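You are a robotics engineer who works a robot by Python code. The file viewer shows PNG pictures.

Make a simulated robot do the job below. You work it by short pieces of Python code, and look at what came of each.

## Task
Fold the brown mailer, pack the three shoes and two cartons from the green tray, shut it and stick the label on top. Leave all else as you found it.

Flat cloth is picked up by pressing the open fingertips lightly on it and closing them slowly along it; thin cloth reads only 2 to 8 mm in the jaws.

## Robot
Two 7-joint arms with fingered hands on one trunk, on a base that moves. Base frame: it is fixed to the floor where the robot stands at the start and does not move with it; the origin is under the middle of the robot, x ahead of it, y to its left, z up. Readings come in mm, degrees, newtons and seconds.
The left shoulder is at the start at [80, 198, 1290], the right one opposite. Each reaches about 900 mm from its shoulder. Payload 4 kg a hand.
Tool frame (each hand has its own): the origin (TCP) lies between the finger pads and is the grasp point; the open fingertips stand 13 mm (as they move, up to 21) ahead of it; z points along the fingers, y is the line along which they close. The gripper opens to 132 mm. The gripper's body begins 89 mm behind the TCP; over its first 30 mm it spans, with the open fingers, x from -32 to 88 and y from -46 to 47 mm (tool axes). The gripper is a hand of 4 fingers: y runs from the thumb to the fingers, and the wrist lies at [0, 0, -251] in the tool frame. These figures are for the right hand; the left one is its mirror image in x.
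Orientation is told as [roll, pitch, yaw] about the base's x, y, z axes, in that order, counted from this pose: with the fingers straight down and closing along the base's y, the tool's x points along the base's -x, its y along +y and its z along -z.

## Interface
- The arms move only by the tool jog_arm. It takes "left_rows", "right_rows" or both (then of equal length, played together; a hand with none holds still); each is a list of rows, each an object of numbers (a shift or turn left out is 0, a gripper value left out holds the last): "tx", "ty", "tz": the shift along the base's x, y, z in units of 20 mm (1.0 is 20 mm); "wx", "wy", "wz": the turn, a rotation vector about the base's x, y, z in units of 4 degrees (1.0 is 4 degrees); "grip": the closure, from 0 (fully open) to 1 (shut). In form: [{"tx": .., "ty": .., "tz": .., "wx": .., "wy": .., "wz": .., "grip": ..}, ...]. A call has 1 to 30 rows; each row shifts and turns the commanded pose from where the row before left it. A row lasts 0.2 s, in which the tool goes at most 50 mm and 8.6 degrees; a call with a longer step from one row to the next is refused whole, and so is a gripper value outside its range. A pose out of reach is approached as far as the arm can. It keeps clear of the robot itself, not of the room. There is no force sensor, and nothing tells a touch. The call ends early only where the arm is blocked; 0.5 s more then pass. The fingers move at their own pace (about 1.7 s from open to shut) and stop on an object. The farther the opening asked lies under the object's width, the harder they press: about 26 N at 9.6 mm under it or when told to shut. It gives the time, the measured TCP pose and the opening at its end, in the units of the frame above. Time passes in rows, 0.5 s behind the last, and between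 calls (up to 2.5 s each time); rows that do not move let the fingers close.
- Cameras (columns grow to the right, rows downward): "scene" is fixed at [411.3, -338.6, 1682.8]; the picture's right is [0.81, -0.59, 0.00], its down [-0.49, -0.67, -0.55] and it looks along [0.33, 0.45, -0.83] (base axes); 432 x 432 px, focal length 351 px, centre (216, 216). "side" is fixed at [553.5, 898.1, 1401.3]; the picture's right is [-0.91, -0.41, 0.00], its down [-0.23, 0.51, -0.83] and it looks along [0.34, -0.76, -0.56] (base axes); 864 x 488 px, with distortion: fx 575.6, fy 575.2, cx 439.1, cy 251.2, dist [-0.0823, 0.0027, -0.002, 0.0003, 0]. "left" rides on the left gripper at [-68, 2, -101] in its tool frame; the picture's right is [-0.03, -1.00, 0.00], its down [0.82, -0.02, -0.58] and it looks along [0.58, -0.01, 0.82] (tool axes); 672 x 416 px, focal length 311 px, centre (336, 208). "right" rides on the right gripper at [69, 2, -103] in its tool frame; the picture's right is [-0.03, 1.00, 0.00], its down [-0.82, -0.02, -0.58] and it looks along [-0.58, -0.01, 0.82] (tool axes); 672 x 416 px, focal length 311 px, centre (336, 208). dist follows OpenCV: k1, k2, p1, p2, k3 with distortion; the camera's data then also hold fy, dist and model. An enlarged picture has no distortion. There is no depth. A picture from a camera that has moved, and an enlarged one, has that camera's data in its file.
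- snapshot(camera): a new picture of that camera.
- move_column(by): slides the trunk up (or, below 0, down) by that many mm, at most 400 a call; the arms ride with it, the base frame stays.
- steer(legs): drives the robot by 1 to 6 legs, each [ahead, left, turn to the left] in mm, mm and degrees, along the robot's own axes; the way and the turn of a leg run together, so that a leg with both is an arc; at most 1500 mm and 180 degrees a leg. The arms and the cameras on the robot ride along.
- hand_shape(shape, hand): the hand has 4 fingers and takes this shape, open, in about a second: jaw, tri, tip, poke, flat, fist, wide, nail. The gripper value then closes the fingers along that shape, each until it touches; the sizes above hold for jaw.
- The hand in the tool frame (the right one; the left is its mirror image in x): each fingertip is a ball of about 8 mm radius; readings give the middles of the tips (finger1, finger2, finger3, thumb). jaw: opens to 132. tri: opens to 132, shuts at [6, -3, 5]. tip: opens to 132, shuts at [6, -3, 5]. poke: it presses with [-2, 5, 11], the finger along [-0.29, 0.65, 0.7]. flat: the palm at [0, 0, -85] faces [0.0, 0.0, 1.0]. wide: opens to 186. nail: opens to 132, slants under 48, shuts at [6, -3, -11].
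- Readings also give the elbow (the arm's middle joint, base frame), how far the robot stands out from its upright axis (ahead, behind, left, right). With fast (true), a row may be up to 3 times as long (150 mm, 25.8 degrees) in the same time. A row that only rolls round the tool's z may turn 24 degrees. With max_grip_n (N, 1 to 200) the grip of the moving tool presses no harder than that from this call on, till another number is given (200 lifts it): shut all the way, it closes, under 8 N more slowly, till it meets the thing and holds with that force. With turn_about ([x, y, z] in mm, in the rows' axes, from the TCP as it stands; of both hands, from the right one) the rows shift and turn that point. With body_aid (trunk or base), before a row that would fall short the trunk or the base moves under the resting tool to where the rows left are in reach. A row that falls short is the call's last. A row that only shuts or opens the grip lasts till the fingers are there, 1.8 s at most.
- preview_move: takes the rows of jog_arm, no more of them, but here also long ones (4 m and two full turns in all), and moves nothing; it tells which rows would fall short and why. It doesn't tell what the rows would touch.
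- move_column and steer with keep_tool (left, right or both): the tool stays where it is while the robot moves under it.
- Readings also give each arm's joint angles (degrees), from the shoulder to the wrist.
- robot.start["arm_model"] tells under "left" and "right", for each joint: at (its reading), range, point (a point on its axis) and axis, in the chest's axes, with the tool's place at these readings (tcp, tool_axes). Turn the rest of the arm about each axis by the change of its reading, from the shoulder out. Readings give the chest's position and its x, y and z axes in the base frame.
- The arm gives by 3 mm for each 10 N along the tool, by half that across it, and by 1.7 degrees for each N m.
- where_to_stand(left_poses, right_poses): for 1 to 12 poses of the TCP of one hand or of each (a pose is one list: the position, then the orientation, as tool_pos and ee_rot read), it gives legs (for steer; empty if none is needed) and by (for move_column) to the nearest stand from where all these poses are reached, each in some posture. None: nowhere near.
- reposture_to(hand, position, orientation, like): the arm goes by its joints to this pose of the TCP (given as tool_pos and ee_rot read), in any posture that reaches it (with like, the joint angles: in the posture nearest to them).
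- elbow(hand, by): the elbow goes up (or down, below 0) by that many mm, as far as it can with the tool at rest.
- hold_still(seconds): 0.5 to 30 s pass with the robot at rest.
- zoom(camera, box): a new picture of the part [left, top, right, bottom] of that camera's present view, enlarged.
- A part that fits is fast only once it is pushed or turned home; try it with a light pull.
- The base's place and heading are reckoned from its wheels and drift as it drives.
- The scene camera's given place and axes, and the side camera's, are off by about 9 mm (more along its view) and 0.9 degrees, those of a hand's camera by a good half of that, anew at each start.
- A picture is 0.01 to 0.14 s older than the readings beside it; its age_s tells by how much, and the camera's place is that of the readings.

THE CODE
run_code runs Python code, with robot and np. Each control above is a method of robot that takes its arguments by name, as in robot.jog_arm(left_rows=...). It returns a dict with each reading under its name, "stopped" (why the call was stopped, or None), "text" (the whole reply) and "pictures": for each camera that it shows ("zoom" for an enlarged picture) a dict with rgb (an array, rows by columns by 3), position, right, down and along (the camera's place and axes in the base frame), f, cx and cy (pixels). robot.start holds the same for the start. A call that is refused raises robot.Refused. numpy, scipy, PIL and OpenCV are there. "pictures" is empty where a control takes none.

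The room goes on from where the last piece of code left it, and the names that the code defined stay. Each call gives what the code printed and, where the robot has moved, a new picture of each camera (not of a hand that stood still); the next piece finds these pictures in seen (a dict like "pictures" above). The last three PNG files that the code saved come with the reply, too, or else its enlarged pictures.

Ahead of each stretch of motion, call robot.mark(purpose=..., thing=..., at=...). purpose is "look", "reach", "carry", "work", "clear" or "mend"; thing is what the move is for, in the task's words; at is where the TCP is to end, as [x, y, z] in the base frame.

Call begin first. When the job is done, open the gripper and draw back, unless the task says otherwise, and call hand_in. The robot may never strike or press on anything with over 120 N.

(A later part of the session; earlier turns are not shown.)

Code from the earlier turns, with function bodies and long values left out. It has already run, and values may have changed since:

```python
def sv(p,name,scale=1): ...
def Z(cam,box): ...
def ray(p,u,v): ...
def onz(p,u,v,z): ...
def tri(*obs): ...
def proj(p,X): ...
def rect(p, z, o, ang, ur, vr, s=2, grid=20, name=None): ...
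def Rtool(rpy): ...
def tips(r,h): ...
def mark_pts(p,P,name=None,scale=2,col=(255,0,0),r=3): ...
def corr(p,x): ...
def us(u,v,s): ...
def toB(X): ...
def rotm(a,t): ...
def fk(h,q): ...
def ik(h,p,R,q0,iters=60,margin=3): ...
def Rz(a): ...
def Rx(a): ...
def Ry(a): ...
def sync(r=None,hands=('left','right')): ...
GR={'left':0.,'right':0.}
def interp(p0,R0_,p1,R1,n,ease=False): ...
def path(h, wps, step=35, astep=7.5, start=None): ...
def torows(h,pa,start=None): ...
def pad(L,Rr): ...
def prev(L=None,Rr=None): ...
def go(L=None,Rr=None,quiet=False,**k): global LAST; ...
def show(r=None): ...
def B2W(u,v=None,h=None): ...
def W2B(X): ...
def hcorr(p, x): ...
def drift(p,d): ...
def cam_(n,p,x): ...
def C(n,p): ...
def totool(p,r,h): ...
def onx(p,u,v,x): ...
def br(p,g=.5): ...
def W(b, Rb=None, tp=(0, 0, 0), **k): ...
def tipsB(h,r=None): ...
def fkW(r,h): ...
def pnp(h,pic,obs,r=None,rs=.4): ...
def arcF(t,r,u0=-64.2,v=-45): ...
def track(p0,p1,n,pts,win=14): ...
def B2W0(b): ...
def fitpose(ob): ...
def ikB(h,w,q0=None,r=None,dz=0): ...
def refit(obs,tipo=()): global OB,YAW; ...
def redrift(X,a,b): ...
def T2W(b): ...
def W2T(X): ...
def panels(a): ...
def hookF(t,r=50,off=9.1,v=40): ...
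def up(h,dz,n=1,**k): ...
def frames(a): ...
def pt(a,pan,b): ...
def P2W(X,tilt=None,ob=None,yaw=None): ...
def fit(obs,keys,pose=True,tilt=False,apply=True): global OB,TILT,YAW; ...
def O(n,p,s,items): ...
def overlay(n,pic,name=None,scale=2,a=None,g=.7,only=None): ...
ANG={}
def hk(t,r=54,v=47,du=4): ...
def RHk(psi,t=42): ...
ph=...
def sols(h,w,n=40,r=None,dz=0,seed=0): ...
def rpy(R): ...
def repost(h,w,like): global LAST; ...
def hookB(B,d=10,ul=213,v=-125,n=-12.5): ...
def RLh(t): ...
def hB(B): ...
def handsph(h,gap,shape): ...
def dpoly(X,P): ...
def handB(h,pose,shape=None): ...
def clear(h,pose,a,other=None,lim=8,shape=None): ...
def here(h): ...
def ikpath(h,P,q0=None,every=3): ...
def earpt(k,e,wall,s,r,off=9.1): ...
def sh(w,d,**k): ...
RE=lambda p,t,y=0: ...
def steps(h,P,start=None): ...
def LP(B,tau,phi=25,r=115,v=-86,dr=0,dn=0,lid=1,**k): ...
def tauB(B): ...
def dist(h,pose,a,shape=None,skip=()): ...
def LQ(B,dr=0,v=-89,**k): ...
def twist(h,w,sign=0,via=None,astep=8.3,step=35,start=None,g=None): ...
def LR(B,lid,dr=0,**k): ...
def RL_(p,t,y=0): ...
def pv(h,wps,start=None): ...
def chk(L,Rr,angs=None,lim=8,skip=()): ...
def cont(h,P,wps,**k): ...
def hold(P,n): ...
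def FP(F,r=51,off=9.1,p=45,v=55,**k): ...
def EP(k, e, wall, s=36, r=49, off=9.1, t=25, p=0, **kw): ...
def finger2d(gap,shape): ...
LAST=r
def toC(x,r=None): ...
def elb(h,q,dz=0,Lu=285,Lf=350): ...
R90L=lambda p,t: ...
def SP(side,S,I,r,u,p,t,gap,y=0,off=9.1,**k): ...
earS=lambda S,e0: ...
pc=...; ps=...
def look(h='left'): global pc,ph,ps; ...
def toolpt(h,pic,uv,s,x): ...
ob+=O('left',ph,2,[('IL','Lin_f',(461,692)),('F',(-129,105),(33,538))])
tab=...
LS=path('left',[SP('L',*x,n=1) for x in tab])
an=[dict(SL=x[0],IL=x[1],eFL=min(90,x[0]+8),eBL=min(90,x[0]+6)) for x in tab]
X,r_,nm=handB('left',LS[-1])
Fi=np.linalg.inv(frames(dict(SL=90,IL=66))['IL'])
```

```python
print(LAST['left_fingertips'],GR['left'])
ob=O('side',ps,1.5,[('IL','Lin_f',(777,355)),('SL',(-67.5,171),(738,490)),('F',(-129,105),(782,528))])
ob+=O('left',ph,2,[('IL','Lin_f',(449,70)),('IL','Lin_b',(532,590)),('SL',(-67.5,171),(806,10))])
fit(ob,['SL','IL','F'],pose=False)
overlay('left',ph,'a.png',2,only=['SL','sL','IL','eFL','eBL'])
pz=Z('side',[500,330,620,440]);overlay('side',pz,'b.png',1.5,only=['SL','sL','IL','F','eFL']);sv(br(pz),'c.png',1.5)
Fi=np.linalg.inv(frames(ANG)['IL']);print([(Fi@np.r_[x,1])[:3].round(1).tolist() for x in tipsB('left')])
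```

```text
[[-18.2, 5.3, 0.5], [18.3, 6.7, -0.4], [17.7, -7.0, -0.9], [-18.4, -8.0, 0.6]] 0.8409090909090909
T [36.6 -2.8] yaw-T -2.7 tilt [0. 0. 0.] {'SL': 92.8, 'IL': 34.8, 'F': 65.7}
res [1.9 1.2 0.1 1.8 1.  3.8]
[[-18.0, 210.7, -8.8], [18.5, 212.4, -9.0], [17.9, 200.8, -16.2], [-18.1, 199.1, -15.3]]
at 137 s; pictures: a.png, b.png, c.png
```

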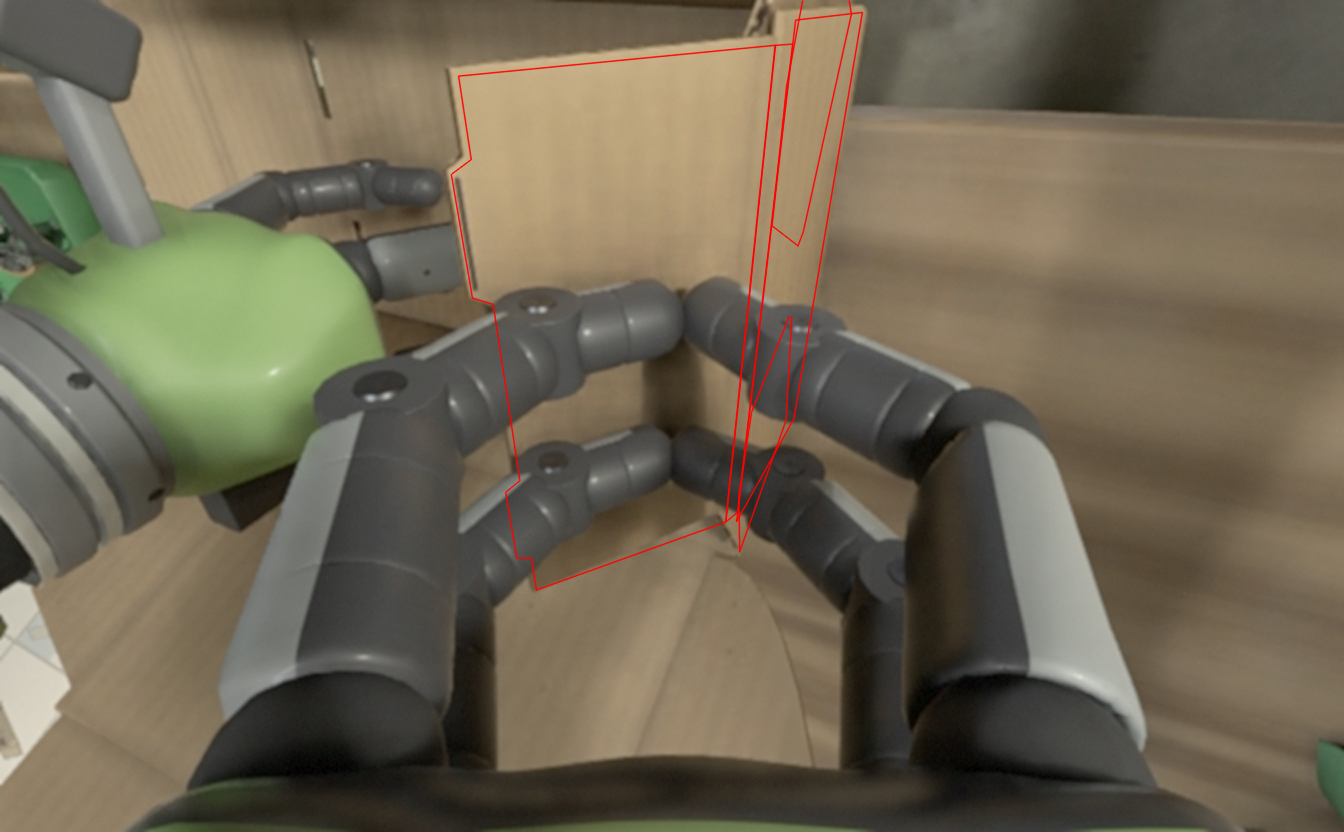

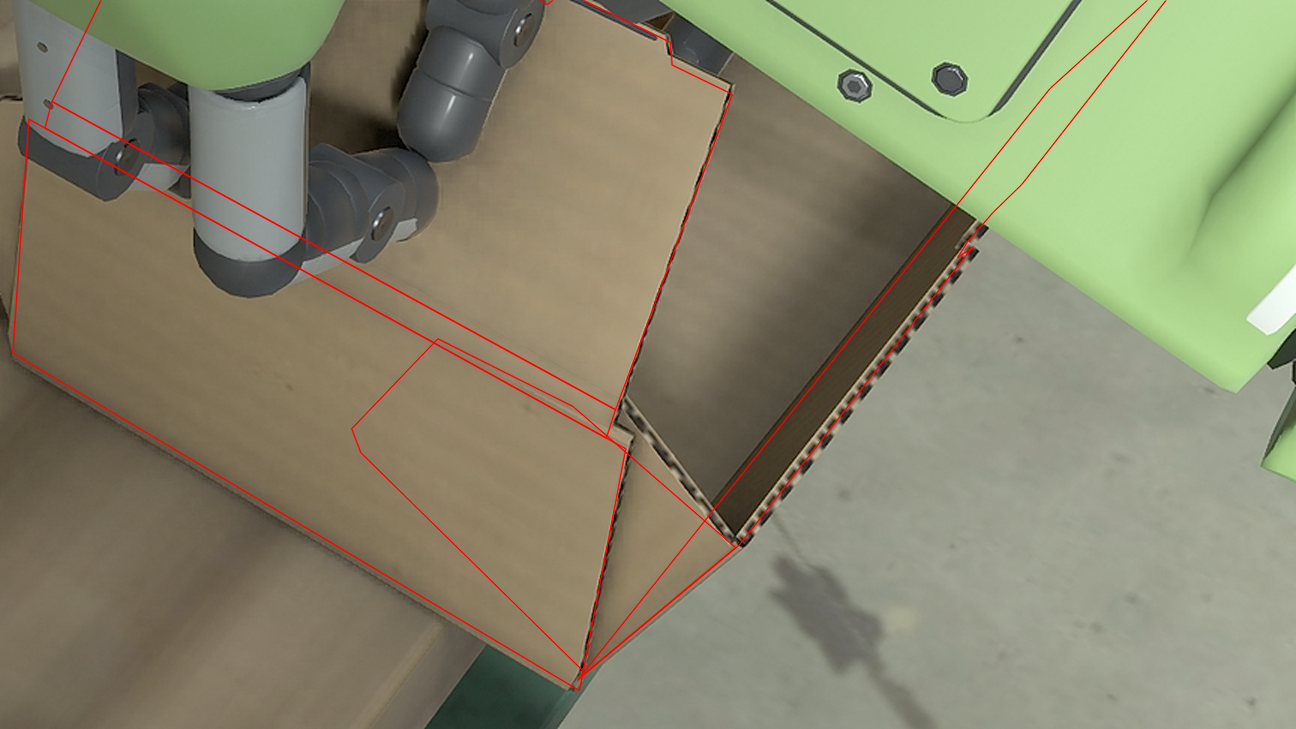

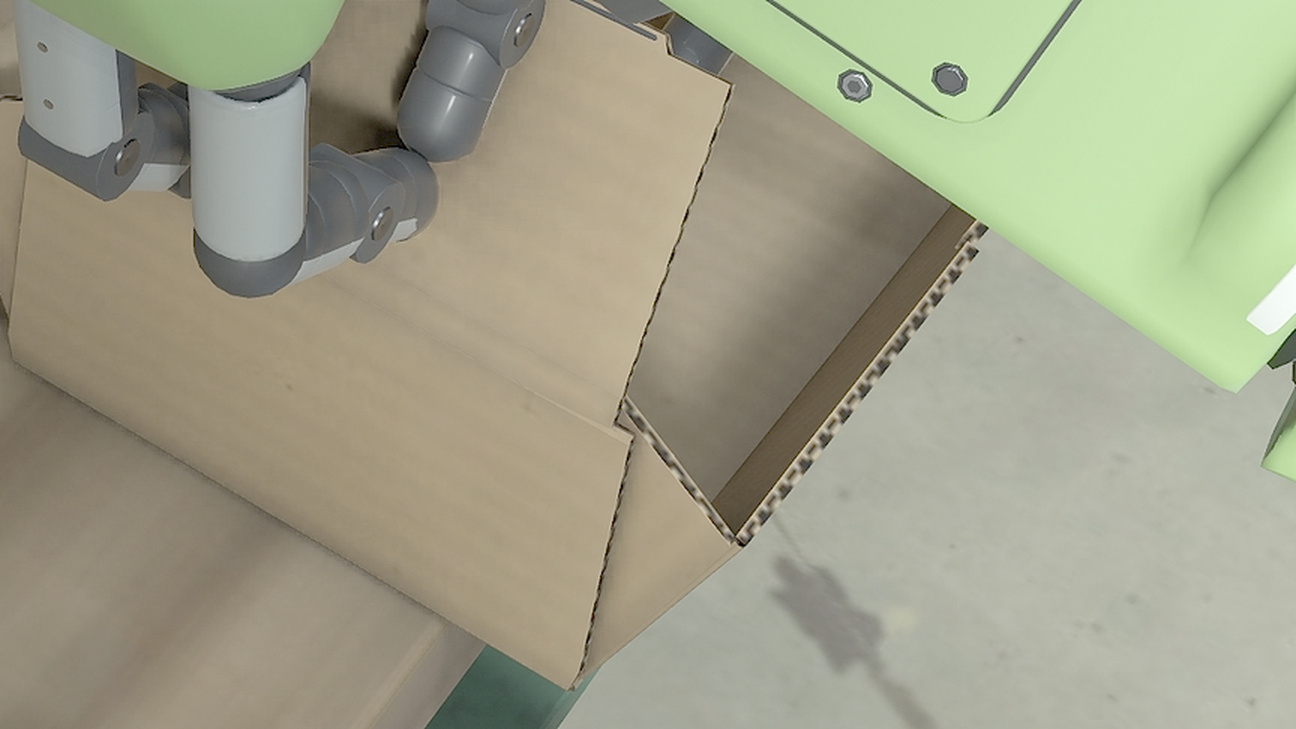

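```python
ANG.update(eFL=100,eBL=98)
LS=path('left',[SP('L',92,50,118,18,0,23,27,n=2,gramp=False),SP('L',92,59,119,18,0,22,27,n=1),SP('L',92,67,120,18,0,21,27,n=1)])
steps('left',LS);print([W2B(q[0]).round().tolist() for q in LS])
robot.mark(purpose='work',thing='left inner wall of the brown mailer',at=LS[-1][0].tolist())
r=go(LS,None);ANG.update(SL=92,IL=67);look();print(LAST['left_fingertips'])
Fi=np.linalg.inv(frames(ANG)['IL']);print([(Fi@np.r_[x,1])[:3].round(1).tolist() for x in tipsB('left')])
```

```text
left 4 rows, max step 8 mm (row 2), 1.0 deg (row 2)
[[0.0, 92.0, 102.0], [0.0, 92.0, 103.0], [-0.0, 85.0, 98.0], [0.0, 80.0, 93.0]]
left B [ 0.1 82.2 94.6] err [0.8 2.4 1.2] aerr 0.2 gap 28.8 q [-1, -18, 85, 41, 75, -138, -33]
right B [ 15.1 -37.3   0.5] err [ 1.6  0.3 12.5] aerr 0.8 gap 13.4 q [-22, 0, 50, 55, 48, -131, -17]
t 138.2 chest z 1278.0
[[-17.5  59.6  97.6]
 [ 17.4  57.7  99.1]
 [ 18.  100.5  82. ]
 [-18.9 100.7  81.6]]
[[-17.6, 22.2, 5.2], [17.3, 24.5, 4.7], [17.8, -21.6, 5.2], [-19.1, -21.9, 5.4]]
[[-17.5, 225.8, -9.8], [17.4, 228.2, -10.4], [18.0, 182.1, -9.9], [-18.9, 181.7, -9.5]]
at 138 s; pictures: scene, left, side, a.png, b.png, c.png
```

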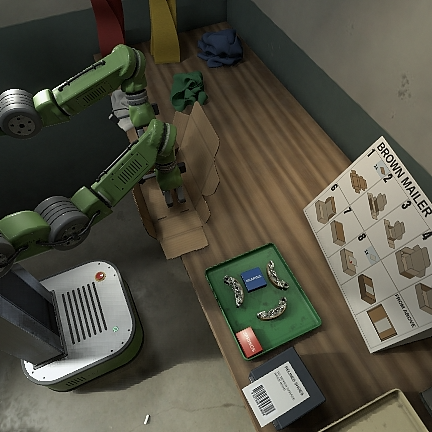

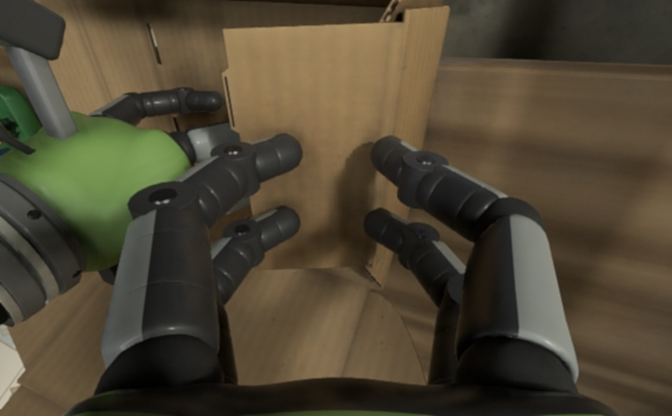

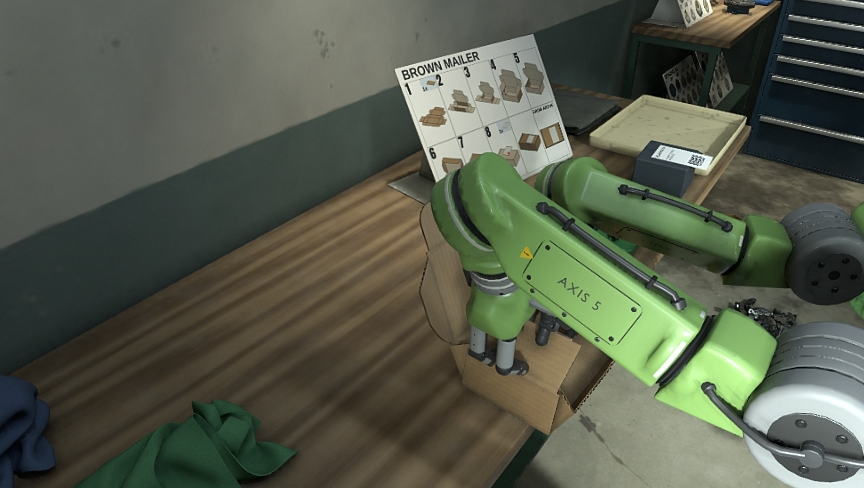

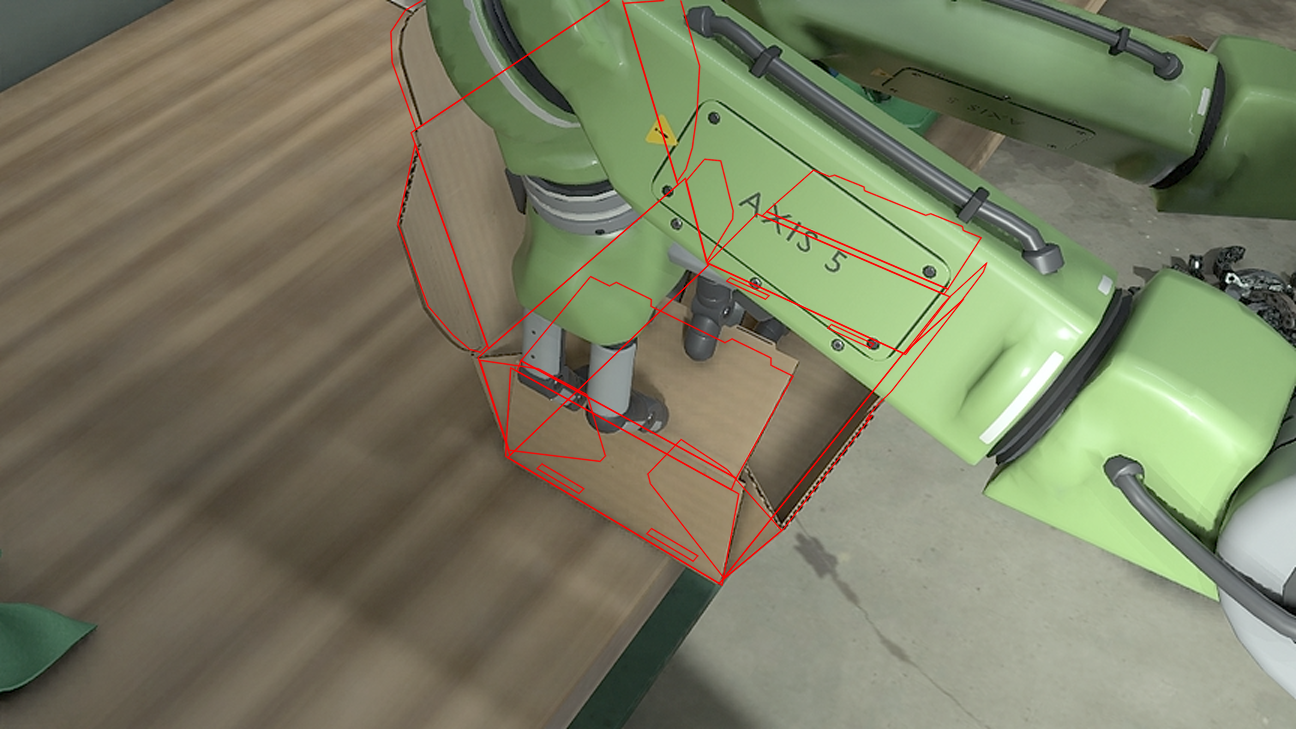

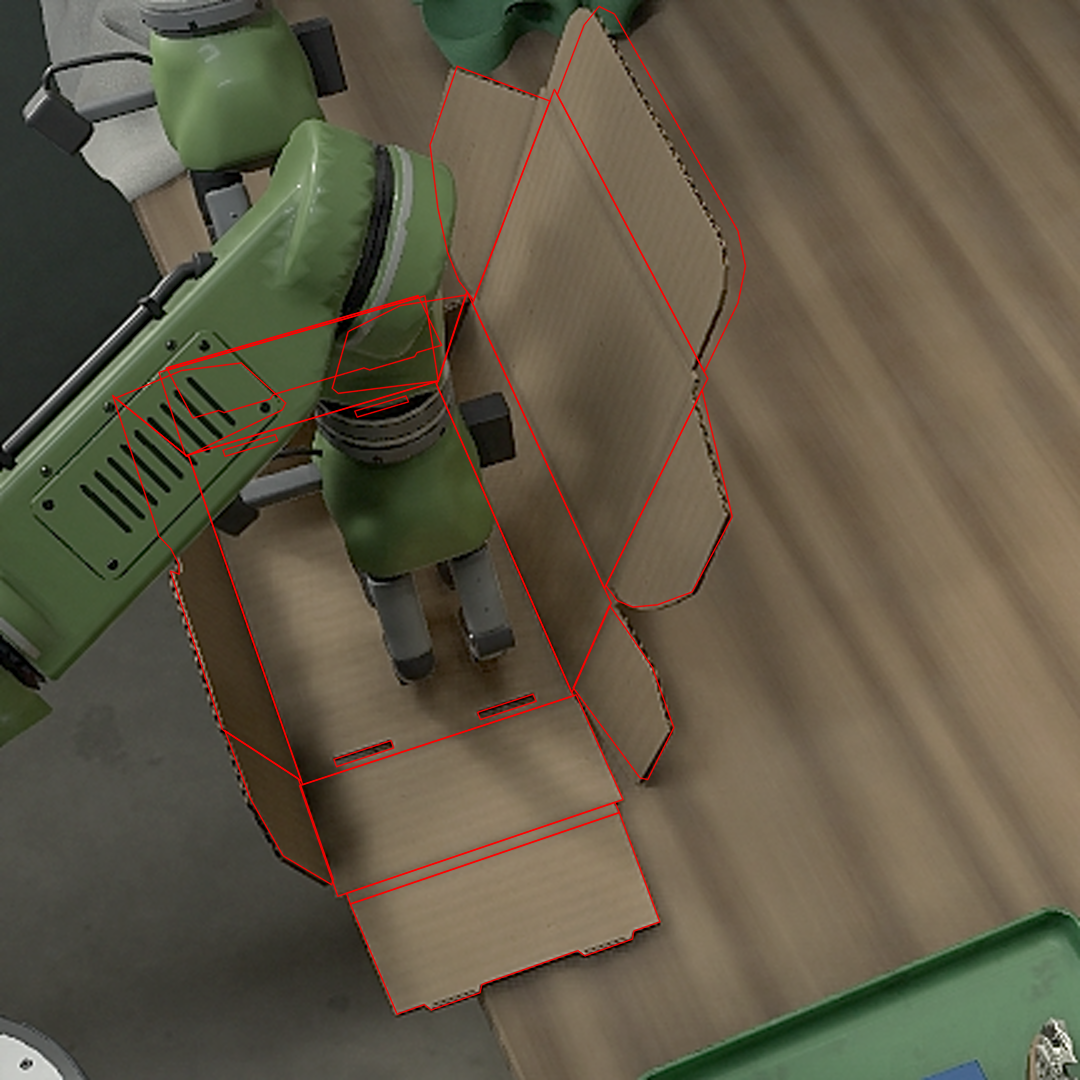

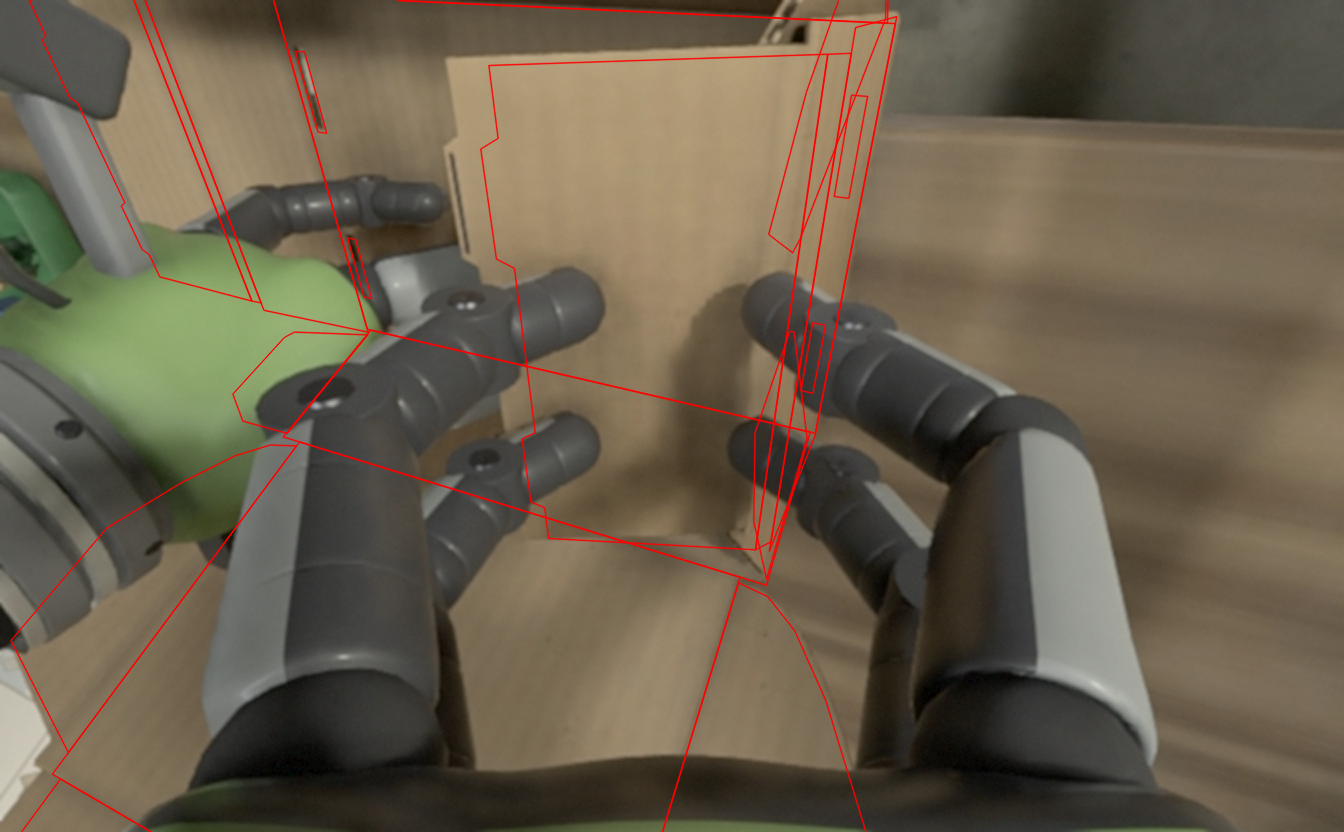

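```python
ob=O('side',ps,1.5,[('IL','Lin_f',(798,362)),('SL',(-67.5,171),(744,486))])
ob+=O('left',ph,2,[('IL','Lin_f',(446,59)),('IL','Lin_b',(513,541)),('SL',(-67.5,171),(810,20))])
fit(ob,['SL','IL'],pose=False)
overlay('left',ph,'a.png',2,only=['SL','sL','IL'])
pz=Z('side',[480,310,600,420]);sv(br(pz),'c.png',1.5)
Fi=np.linalg.inv(frames(ANG)['IL']);print([(Fi@np.r_[x,1])[:3].round(1).tolist() for x in tipsB('left')])
```

```text
T [36.6 -2.8] yaw-T -2.7 tilt [-0. -0. -0.] {'SL': 99.2, 'IL': 54.1}
res [0.9 1.8 1.3 2.9 1. ]
[[-17.5, 219.8, -9.3], [17.4, 222.2, -9.7], [18.0, 176.3, -13.7], [-18.9, 175.9, -13.4]]
at 138 s; pictures: a.png, c.png
```

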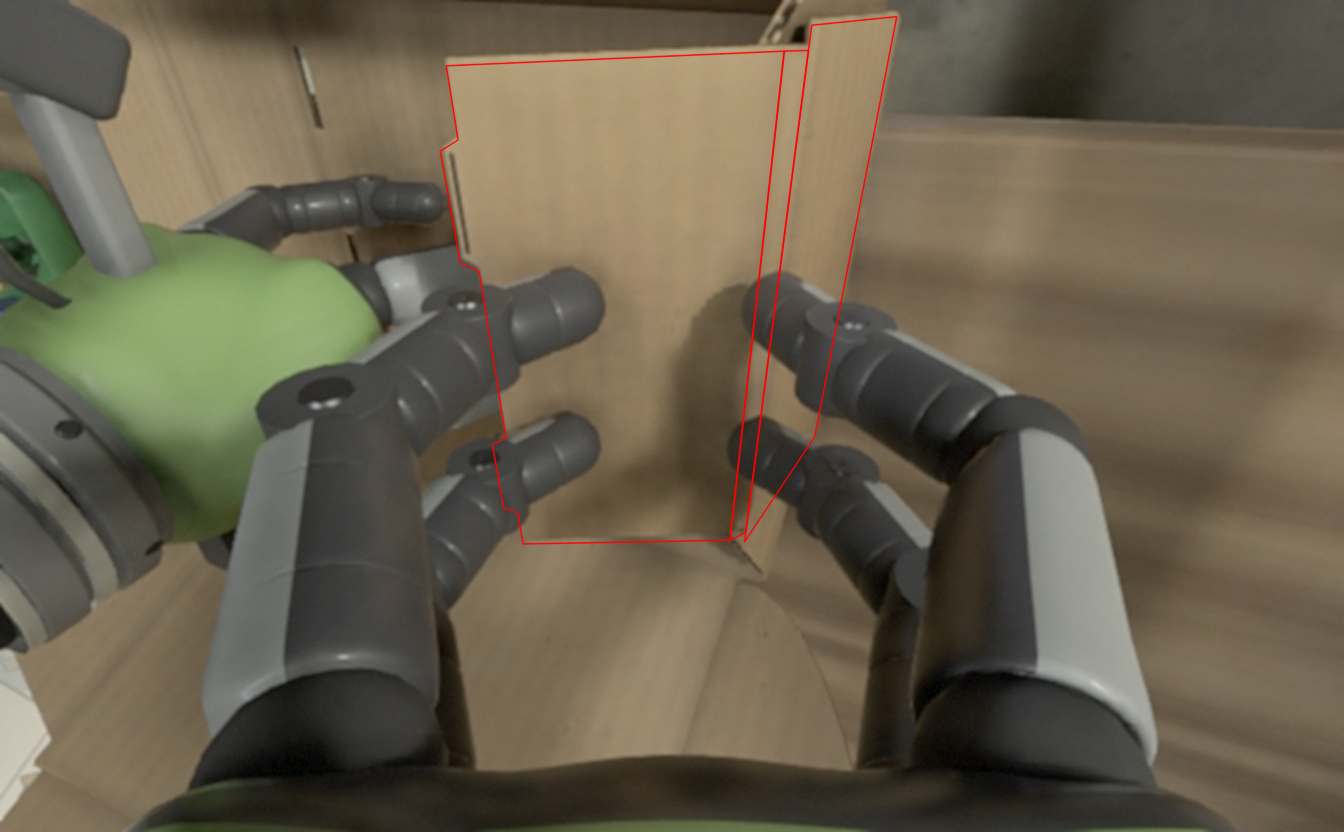

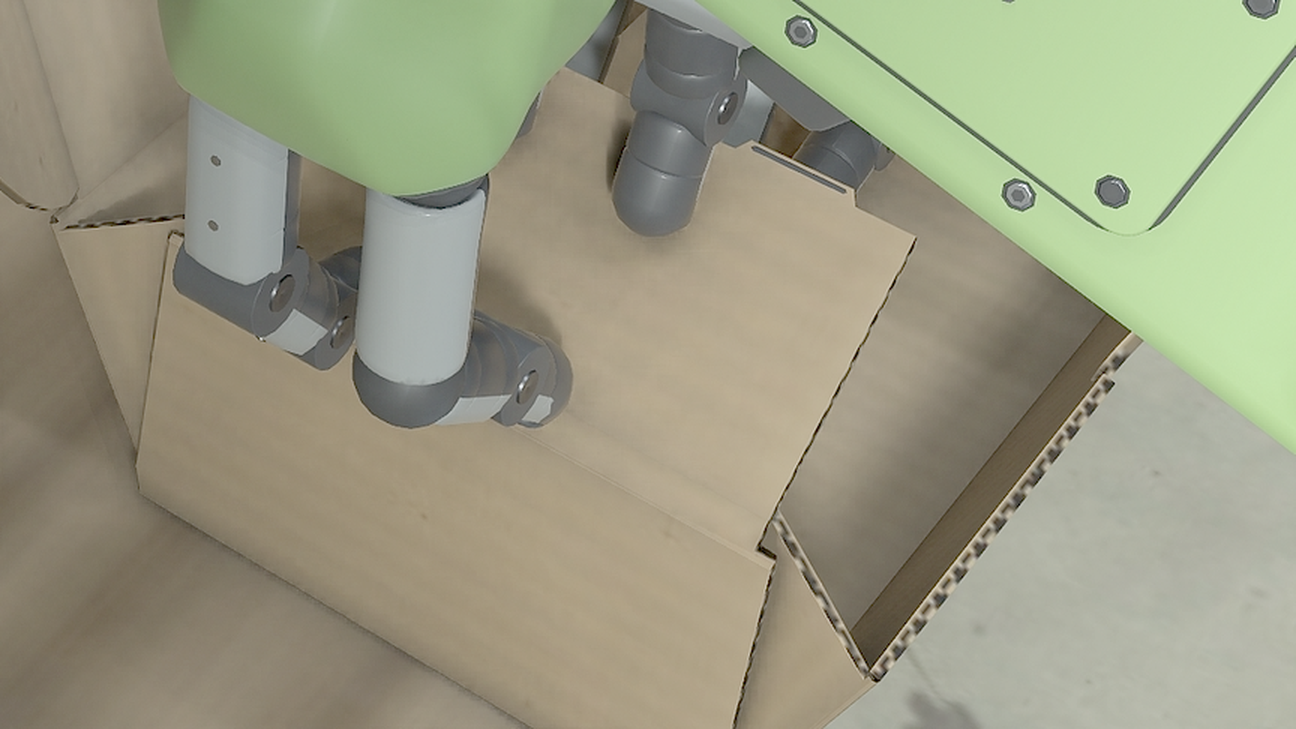

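```python
LS=path('left',[SP('L',97,60,108,18,0,21,27,n=1),SP('L',93,67,100,18,0,20,27,n=1),SP('L',90,73,94,18,0,19,27,off=7,n=1)])
steps('left',LS);print([W2B(q[0]).round().tolist() for q in LS])
chk(LS,None,[dict(SL=97,IL=60),dict(SL=93,IL=67),dict(SL=90,IL=73)])
robot.mark(purpose='work',thing='left inner wall of the brown mailer',at=LS[-1][0].tolist())
r=go(LS,None);ANG.update(SL=90,IL=72);look();print(LAST['left_fingertips'])
```

```text
left 3 rows, max step 11 mm (row 1), 1.0 deg (row 1)
[[-0.0, 86.0, 90.0], [-0.0, 97.0, 86.0], [-0.0, 104.0, 81.0]]
0 ['L eBL:ball-o 7', 'L SL:ball-c 5', 'L sL:ball-c 3', 'L IL:ball+c -0']
1 ['L SL:ball-o 6', 'L sL:ball-o 6', 'L IL:ball+c -0']
2 ['L SL:ball-c 8', 'L sL:ball-c 8', 'L IL:ball+c -2']
left B [  0.7 105.3  85. ] err [0.9 0.6 3.6] aerr 0.6 gap 27.6 q [1, -18, 84, 42, 73, -138, -35]
right B [ 15.1 -37.3   0.4] err [ 1.6  0.3 12.4] aerr 0.8 gap 14.2 q [-22, 0, 50, 55, 48, -131, -17]
t 139.3 chest z 1278.0
[[-16.9  82.6  87.5]
 [ 18.1  83.1  87.5]
 [ 18.5 123.9  72.9]
 [-18.4 124.1  72.5]]
[[-17.6, 22.2, 5.2], [17.4, 21.7, 5.1], [17.8, -21.6, 5.2], [-19.1, -21.9, 5.4]]
at 139 s; pictures: scene, left, side, a.png, b.png, c.png
```

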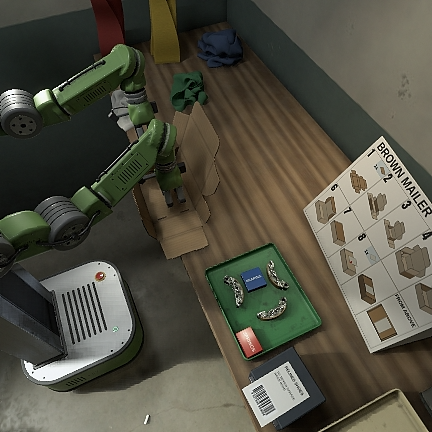

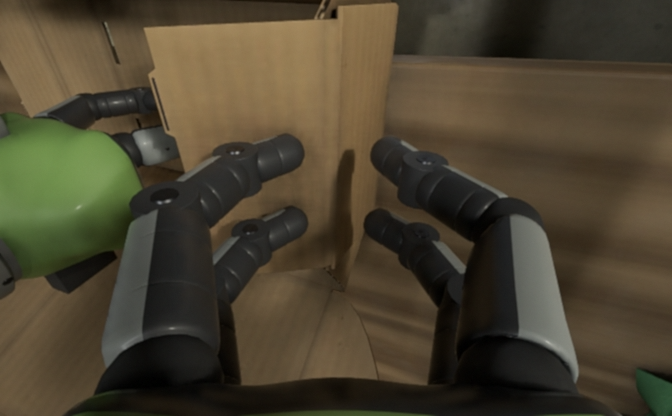

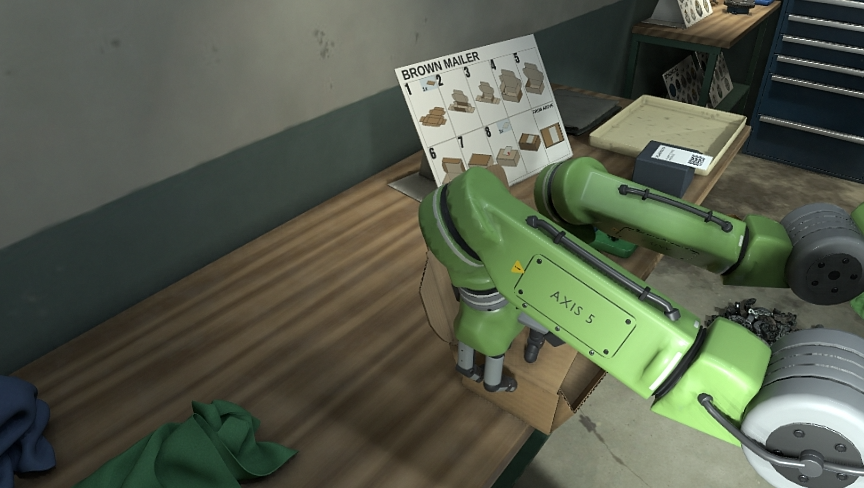

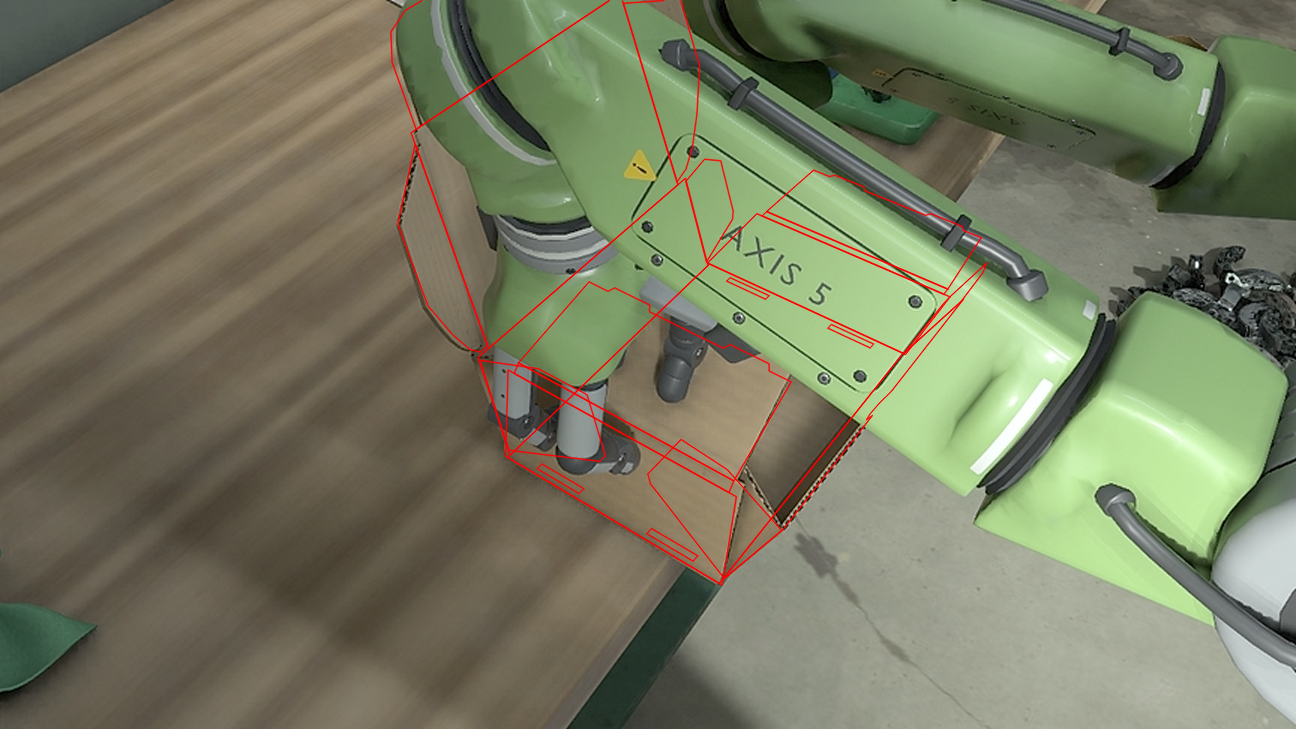

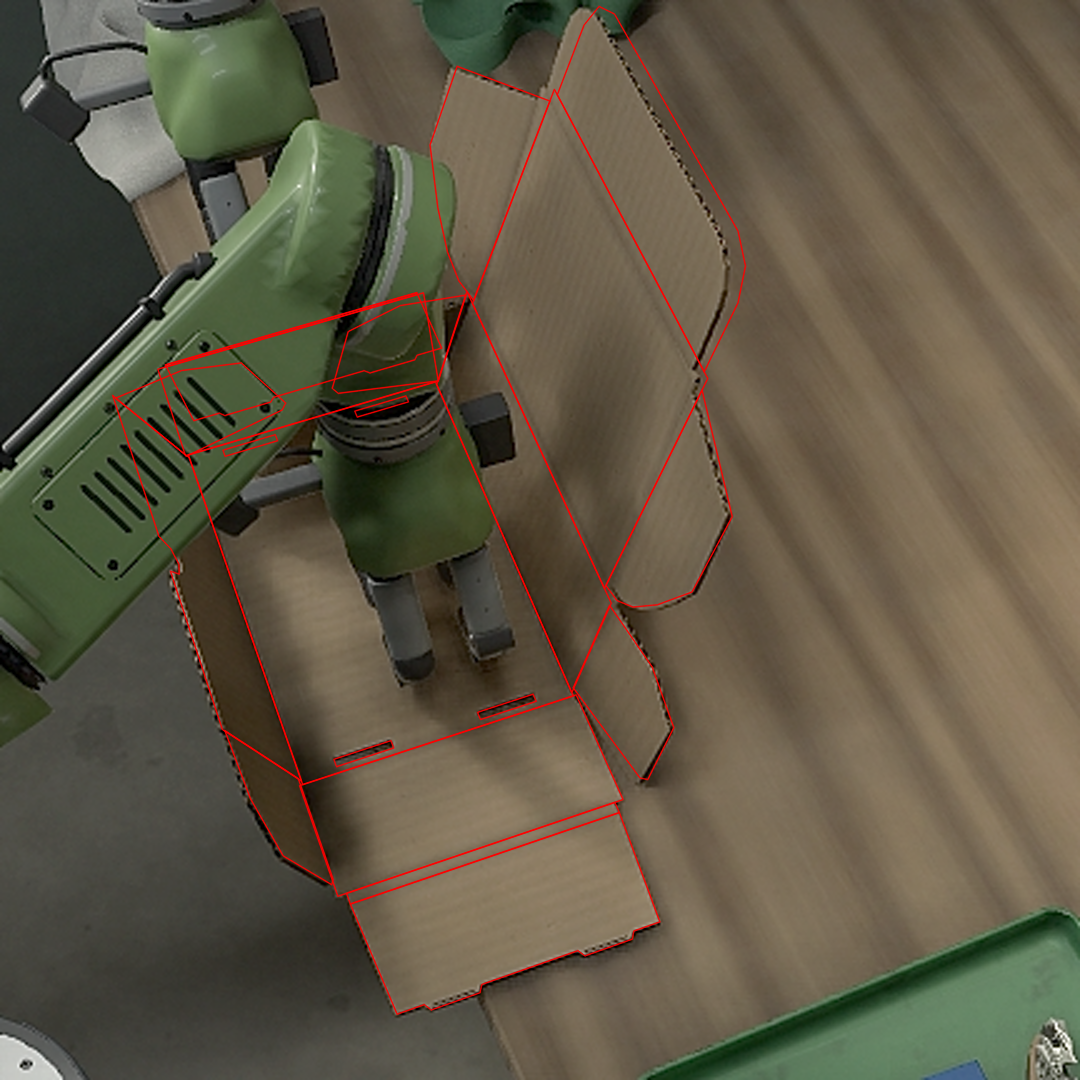

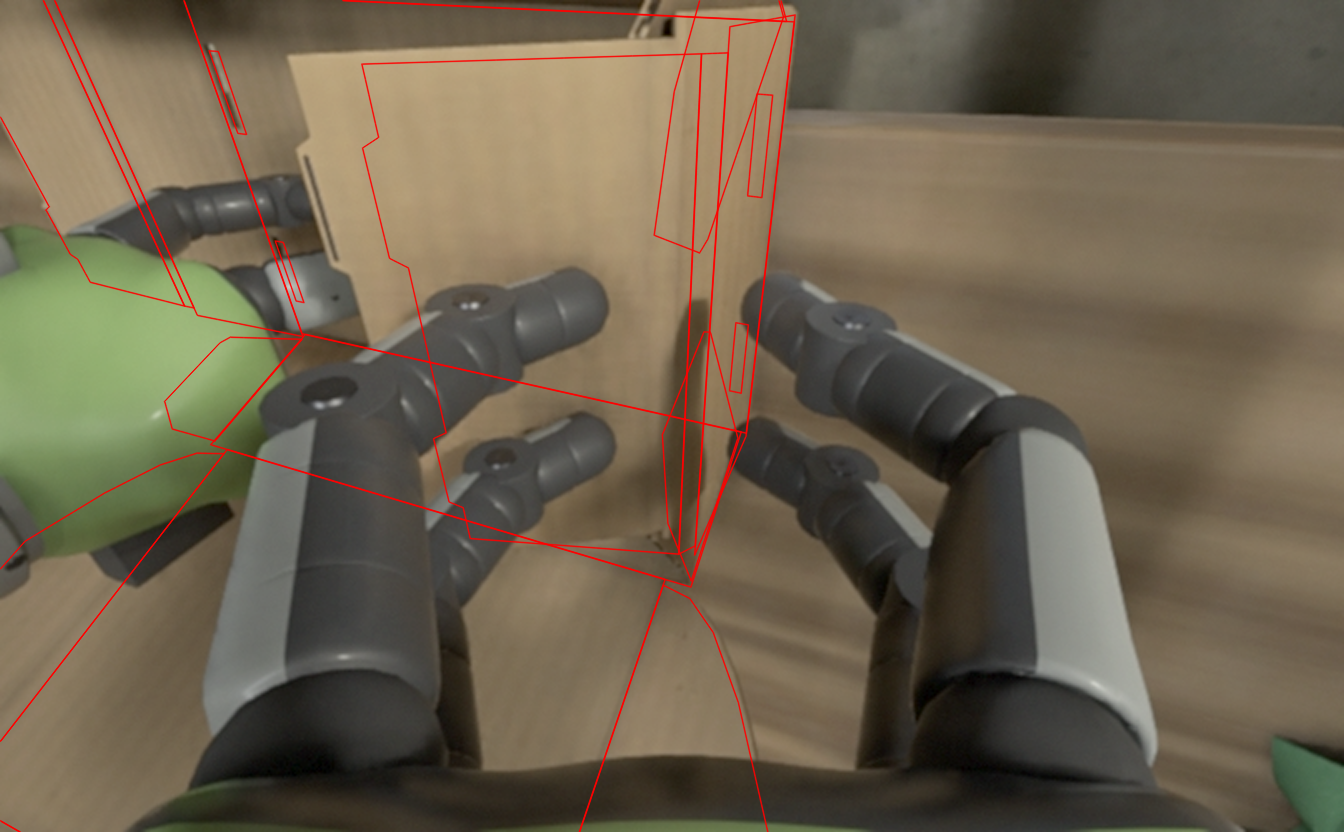

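```python
def BL(v,h,t,gap,u=18,side='L',**k):
    sg=1 if side=='L' else -1
    return W((u,sg*v,h),RL_(0,t) if side=='L' else RE(0,t),(18*sg,gap/2+8,5),g=1-gap/132,**k)
LS=path('left',[BL(60,98,17,27,n=2),BL(59,86,14,27,n=1),BL(70,81.5,14,27,n=1),BL(82,78,14,27,n=1)])
steps('left',LS)
robot.mark(purpose='work',thing='left inner wall of the brown mailer',at=LS[-1][0].tolist())
r=go(LS,None);ANG.update(SL=92,IL=78);look();print(LAST['left_fingertips'])
```

```text
left 5 rows, max step 14 mm (row 1), 3.0 deg (row 2)
left B [  0.6 103.   84.3] err [ 0.3 -1.2  6.6] aerr 1.0 gap 29.4 q [-2, -18, 84, 42, 68, -138, -34]
right B [ 15.1 -37.5   0.5] err [ 1.5  0.1 12.5] aerr 0.9 gap 13.4 q [-22, 0, 50, 55, 48, -131, -17]
t 140.9 chest z 1277.3
[[-17.6  72.   84.6]
 [ 19.   80.4  84.9]
 [ 18.5 122.5  73.8]
 [-18.4 122.8  73.3]]
[[-18.1, 30.1, 7.6], [18.5, 21.9, 5.3], [17.8, -21.6, 5.2], [-19.1, -21.9, 5.4]]
at 141 s; pictures: scene, left, side, a.png, b.png, c.png
```

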